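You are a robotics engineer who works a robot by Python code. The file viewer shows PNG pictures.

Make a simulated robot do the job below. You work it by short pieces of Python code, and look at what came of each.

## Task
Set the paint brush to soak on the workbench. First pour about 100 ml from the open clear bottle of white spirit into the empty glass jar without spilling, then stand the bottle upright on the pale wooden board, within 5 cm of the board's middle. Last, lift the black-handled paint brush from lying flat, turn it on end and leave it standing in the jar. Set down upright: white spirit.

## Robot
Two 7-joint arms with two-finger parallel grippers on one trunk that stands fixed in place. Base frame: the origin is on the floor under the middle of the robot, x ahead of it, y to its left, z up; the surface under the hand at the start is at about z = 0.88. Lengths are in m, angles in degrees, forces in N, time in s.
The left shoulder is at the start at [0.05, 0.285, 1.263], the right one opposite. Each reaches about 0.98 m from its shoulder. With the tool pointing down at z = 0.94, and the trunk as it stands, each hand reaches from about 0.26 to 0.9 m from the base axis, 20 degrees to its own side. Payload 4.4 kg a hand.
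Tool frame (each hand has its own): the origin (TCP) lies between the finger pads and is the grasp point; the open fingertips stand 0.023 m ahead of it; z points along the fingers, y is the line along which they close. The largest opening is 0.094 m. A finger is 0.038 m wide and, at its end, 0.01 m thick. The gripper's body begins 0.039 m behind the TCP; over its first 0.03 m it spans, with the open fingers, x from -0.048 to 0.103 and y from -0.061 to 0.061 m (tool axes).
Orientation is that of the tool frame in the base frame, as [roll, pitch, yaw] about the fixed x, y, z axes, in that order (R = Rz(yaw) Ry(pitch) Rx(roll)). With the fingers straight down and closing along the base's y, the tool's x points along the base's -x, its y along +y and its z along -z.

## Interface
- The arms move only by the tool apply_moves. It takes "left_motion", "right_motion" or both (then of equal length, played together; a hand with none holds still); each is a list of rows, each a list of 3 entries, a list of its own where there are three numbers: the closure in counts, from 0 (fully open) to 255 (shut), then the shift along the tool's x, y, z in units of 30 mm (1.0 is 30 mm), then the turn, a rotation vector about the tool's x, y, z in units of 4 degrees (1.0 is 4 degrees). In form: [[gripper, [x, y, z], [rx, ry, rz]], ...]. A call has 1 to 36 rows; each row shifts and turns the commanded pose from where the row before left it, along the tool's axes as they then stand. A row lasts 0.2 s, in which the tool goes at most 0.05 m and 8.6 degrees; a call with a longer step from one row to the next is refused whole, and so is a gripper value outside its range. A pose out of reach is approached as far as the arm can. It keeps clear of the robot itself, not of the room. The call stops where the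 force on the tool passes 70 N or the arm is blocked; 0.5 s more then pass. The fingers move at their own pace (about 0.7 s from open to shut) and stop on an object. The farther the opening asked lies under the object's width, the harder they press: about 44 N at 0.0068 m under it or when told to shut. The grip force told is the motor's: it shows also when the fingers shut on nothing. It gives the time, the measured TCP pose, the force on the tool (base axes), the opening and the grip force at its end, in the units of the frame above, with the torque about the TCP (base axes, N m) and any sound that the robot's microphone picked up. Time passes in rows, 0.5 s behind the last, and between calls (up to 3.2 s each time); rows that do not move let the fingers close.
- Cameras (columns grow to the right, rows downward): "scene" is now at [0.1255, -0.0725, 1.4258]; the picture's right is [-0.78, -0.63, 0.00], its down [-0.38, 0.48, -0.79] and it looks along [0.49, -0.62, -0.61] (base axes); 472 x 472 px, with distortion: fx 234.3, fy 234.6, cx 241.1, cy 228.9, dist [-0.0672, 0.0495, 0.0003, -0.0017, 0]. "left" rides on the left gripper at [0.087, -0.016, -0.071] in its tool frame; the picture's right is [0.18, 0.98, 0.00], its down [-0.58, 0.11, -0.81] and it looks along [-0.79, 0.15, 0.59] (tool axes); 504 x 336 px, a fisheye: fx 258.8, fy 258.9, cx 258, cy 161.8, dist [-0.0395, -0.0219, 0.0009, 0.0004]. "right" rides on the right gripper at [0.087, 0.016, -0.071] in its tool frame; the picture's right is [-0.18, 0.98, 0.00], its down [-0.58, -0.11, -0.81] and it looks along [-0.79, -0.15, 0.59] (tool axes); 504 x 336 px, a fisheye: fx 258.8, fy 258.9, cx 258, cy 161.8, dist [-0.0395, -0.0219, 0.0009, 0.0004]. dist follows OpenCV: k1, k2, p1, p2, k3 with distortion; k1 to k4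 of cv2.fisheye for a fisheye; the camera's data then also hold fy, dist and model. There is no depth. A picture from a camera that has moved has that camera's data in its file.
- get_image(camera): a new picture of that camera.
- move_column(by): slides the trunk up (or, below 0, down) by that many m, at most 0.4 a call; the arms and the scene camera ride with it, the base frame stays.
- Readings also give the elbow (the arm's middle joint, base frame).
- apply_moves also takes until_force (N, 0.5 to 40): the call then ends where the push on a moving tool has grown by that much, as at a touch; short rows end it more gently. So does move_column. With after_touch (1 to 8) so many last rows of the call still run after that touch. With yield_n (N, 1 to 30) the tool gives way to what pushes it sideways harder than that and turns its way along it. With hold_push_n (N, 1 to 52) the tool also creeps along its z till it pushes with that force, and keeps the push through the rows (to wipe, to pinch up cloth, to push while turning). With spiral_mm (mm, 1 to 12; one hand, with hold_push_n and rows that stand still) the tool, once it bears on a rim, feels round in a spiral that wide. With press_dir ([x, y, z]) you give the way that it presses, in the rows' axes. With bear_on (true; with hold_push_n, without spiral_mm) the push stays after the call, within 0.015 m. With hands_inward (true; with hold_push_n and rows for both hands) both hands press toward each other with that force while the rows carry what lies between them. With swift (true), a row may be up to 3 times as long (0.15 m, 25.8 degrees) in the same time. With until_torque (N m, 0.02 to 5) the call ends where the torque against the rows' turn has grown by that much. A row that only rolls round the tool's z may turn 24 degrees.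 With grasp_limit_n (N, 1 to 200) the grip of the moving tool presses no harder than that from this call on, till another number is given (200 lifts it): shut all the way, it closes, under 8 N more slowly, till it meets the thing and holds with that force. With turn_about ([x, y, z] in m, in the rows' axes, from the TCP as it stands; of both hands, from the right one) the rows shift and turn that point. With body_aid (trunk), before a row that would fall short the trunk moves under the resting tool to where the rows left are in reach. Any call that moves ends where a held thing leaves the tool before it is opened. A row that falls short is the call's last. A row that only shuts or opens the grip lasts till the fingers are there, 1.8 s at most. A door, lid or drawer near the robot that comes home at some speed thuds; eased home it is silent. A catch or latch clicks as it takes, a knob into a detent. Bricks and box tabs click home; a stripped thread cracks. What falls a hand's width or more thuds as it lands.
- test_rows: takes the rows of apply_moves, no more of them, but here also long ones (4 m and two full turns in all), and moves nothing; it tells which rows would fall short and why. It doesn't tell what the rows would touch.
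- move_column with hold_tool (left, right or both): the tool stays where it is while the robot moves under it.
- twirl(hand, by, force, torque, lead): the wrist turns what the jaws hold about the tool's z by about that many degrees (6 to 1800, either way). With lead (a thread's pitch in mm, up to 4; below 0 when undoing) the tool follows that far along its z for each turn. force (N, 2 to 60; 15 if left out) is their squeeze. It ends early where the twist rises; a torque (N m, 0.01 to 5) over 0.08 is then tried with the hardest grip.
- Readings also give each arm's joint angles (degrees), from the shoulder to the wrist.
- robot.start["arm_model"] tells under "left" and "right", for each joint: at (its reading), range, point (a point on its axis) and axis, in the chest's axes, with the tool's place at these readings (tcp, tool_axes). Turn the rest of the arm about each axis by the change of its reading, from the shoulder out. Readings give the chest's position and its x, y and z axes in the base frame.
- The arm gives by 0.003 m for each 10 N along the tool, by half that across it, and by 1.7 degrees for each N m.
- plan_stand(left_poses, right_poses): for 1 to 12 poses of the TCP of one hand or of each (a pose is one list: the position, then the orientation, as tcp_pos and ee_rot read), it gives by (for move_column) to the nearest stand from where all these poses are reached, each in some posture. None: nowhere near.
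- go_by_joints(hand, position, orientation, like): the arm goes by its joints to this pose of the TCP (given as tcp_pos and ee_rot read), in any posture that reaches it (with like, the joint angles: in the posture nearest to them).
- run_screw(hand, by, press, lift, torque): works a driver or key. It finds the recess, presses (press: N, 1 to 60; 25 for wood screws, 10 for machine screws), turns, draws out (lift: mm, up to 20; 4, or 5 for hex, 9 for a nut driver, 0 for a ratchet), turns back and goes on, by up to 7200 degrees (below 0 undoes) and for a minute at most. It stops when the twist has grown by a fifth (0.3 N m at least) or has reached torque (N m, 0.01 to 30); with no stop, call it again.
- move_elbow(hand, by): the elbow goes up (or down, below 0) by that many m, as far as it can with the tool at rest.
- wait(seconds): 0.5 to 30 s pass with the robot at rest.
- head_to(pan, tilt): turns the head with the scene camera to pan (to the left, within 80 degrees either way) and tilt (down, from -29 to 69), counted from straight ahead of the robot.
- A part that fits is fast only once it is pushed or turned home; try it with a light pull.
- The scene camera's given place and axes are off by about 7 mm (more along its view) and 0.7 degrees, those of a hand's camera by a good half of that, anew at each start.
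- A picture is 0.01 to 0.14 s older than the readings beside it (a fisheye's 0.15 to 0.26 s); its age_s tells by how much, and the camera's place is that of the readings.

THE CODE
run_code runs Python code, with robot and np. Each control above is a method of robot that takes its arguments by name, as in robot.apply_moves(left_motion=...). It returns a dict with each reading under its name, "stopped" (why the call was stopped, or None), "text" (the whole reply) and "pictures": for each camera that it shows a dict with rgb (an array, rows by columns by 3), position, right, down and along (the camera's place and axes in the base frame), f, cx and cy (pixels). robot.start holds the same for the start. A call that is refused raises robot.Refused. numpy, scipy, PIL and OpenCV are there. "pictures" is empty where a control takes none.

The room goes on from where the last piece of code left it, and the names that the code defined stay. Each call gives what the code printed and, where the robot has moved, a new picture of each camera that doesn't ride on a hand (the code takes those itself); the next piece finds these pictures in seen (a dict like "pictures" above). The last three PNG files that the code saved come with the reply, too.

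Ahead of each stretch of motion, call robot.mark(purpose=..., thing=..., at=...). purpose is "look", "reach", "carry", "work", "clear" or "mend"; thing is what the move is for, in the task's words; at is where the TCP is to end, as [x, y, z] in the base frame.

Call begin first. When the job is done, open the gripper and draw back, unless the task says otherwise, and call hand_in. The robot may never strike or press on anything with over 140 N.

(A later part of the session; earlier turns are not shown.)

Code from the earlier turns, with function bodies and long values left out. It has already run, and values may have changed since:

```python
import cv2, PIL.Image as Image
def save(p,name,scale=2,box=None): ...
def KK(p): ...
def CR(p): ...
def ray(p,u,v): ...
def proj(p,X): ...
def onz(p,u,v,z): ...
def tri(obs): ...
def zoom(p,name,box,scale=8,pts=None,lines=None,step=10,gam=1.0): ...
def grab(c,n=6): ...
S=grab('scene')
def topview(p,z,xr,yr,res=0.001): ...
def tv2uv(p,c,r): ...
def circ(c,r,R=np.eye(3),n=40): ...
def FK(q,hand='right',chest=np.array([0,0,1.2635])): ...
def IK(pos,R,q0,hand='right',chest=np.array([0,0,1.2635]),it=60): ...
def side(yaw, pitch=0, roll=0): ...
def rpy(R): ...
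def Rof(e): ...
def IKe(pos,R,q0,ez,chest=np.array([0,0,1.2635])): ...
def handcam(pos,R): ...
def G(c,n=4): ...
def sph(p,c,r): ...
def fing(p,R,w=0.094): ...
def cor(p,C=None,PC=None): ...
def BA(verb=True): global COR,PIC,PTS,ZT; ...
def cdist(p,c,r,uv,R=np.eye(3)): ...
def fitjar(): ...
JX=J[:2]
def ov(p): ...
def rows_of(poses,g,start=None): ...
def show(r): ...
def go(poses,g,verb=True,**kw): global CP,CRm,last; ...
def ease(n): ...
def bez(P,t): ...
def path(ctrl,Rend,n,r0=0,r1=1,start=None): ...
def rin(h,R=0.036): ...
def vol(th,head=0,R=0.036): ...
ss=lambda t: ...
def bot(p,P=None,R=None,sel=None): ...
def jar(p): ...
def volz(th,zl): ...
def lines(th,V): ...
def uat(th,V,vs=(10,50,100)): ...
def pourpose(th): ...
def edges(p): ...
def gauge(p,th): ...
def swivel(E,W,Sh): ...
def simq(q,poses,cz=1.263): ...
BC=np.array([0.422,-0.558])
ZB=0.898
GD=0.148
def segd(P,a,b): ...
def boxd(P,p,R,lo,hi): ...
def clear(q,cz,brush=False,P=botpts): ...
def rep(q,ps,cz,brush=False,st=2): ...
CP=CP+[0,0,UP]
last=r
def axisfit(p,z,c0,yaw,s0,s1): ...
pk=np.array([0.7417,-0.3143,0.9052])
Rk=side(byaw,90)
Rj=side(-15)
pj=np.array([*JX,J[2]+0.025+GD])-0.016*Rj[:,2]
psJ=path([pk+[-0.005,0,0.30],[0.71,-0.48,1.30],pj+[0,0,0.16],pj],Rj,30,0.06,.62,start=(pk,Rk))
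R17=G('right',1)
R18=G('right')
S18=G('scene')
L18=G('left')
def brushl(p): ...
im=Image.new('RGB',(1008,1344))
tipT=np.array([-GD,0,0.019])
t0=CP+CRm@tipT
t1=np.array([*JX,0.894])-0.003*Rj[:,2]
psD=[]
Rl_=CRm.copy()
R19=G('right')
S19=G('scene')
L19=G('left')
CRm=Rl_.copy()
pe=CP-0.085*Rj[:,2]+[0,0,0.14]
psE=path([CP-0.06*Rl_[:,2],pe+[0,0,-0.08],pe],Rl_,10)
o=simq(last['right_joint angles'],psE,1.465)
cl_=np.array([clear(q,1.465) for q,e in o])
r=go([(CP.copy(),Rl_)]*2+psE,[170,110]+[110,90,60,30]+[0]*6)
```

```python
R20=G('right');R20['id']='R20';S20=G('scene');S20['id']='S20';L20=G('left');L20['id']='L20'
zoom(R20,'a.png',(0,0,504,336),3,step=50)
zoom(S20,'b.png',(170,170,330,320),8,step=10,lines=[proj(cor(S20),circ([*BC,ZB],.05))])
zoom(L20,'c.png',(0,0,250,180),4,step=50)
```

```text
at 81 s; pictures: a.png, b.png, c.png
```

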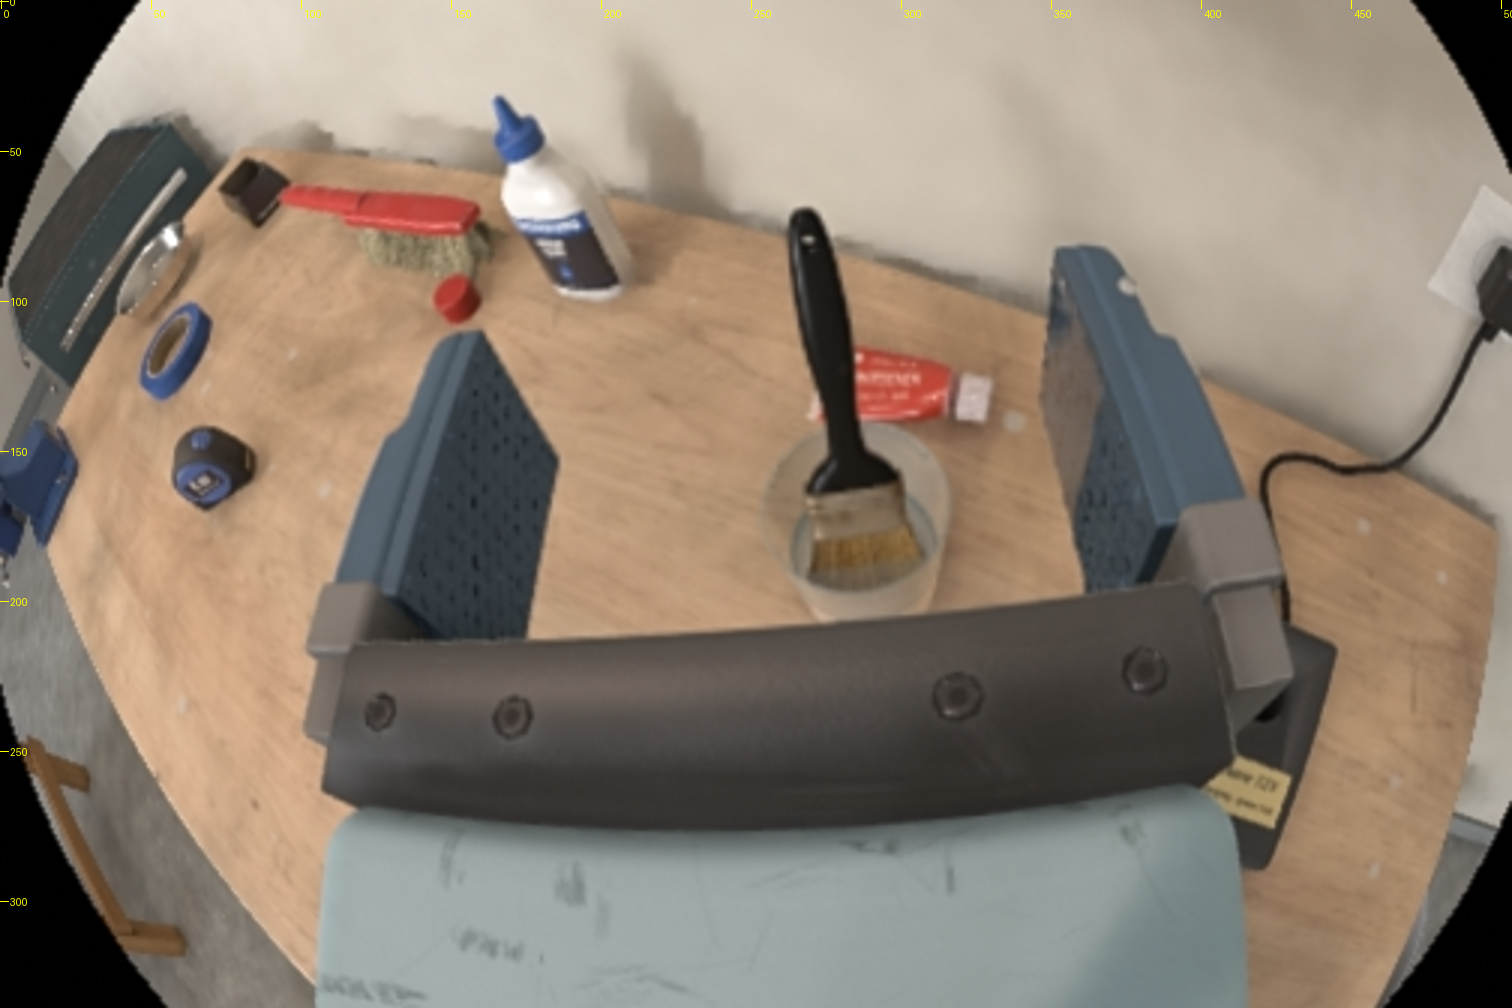

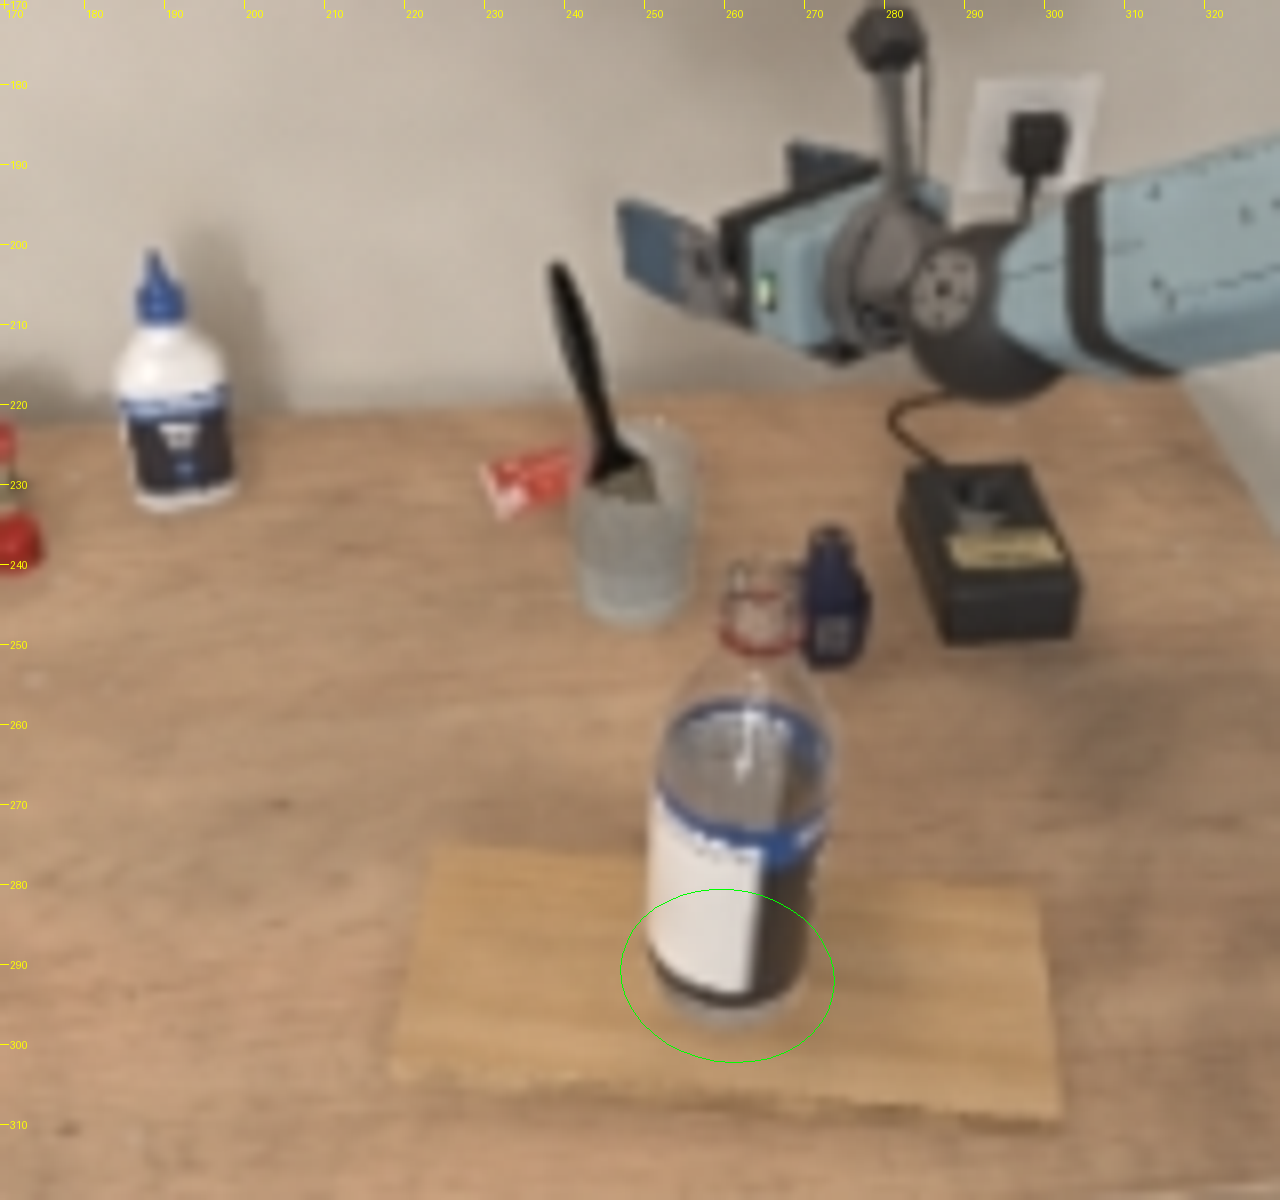

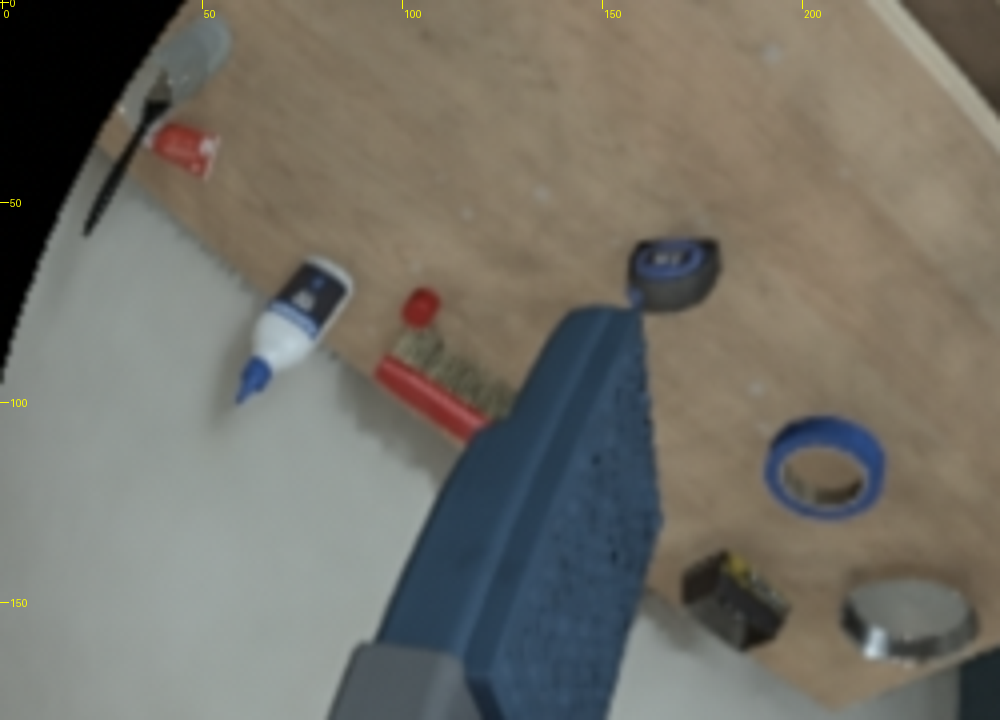

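```python
X,e=tri([(cor(S20),239,202.5),(cor(L20),21,58),(cor(R20),267.5,70.5)]);print('handle tip',X,e,'lean',np.degrees(np.arccos((X[2]-0.884)/0.204)))
cs=cor(S20);C4=np.array([onz(cs,u,v,ZB) for u,v in [(223.5,275.3),(299,280.8),(302,308),(218.3,302)]]);print('board mid',C4.mean(0),'bottle',onz(cs,264.3,247.3,ZB+.219))
print('jar',onz(cs,248.6,243.3,ZT),'cap',onz(cs,171,237.5,.89),onz(cor(S),163,201.5,.89),'glue',onz(cs,188.7,201.3,1.0568),PTS['glue'])
```

```text
handle tip [ 0.71   -0.7772  1.0687] [array([-0.2078,  0.0248]), array([-0.3034,  0.4255]), array([0.4235, 1.5102])] lean 25.14685659959442
board mid [ 0.4222 -0.5586  0.898 ] bottle [ 0.4241 -0.5581  1.117 ]
jar [ 0.6349 -0.7613  0.8798] cap [ 0.9416 -0.5446  0.89  ] [ 0.9422 -0.5447  0.89  ] glue [ 0.9056 -0.6523  1.0568] [ 0.902  -0.6506  1.0568]
at 81 s; pictures: none, as the robot has not moved
```

Request:
hand_in()

```text
Handed in.
```

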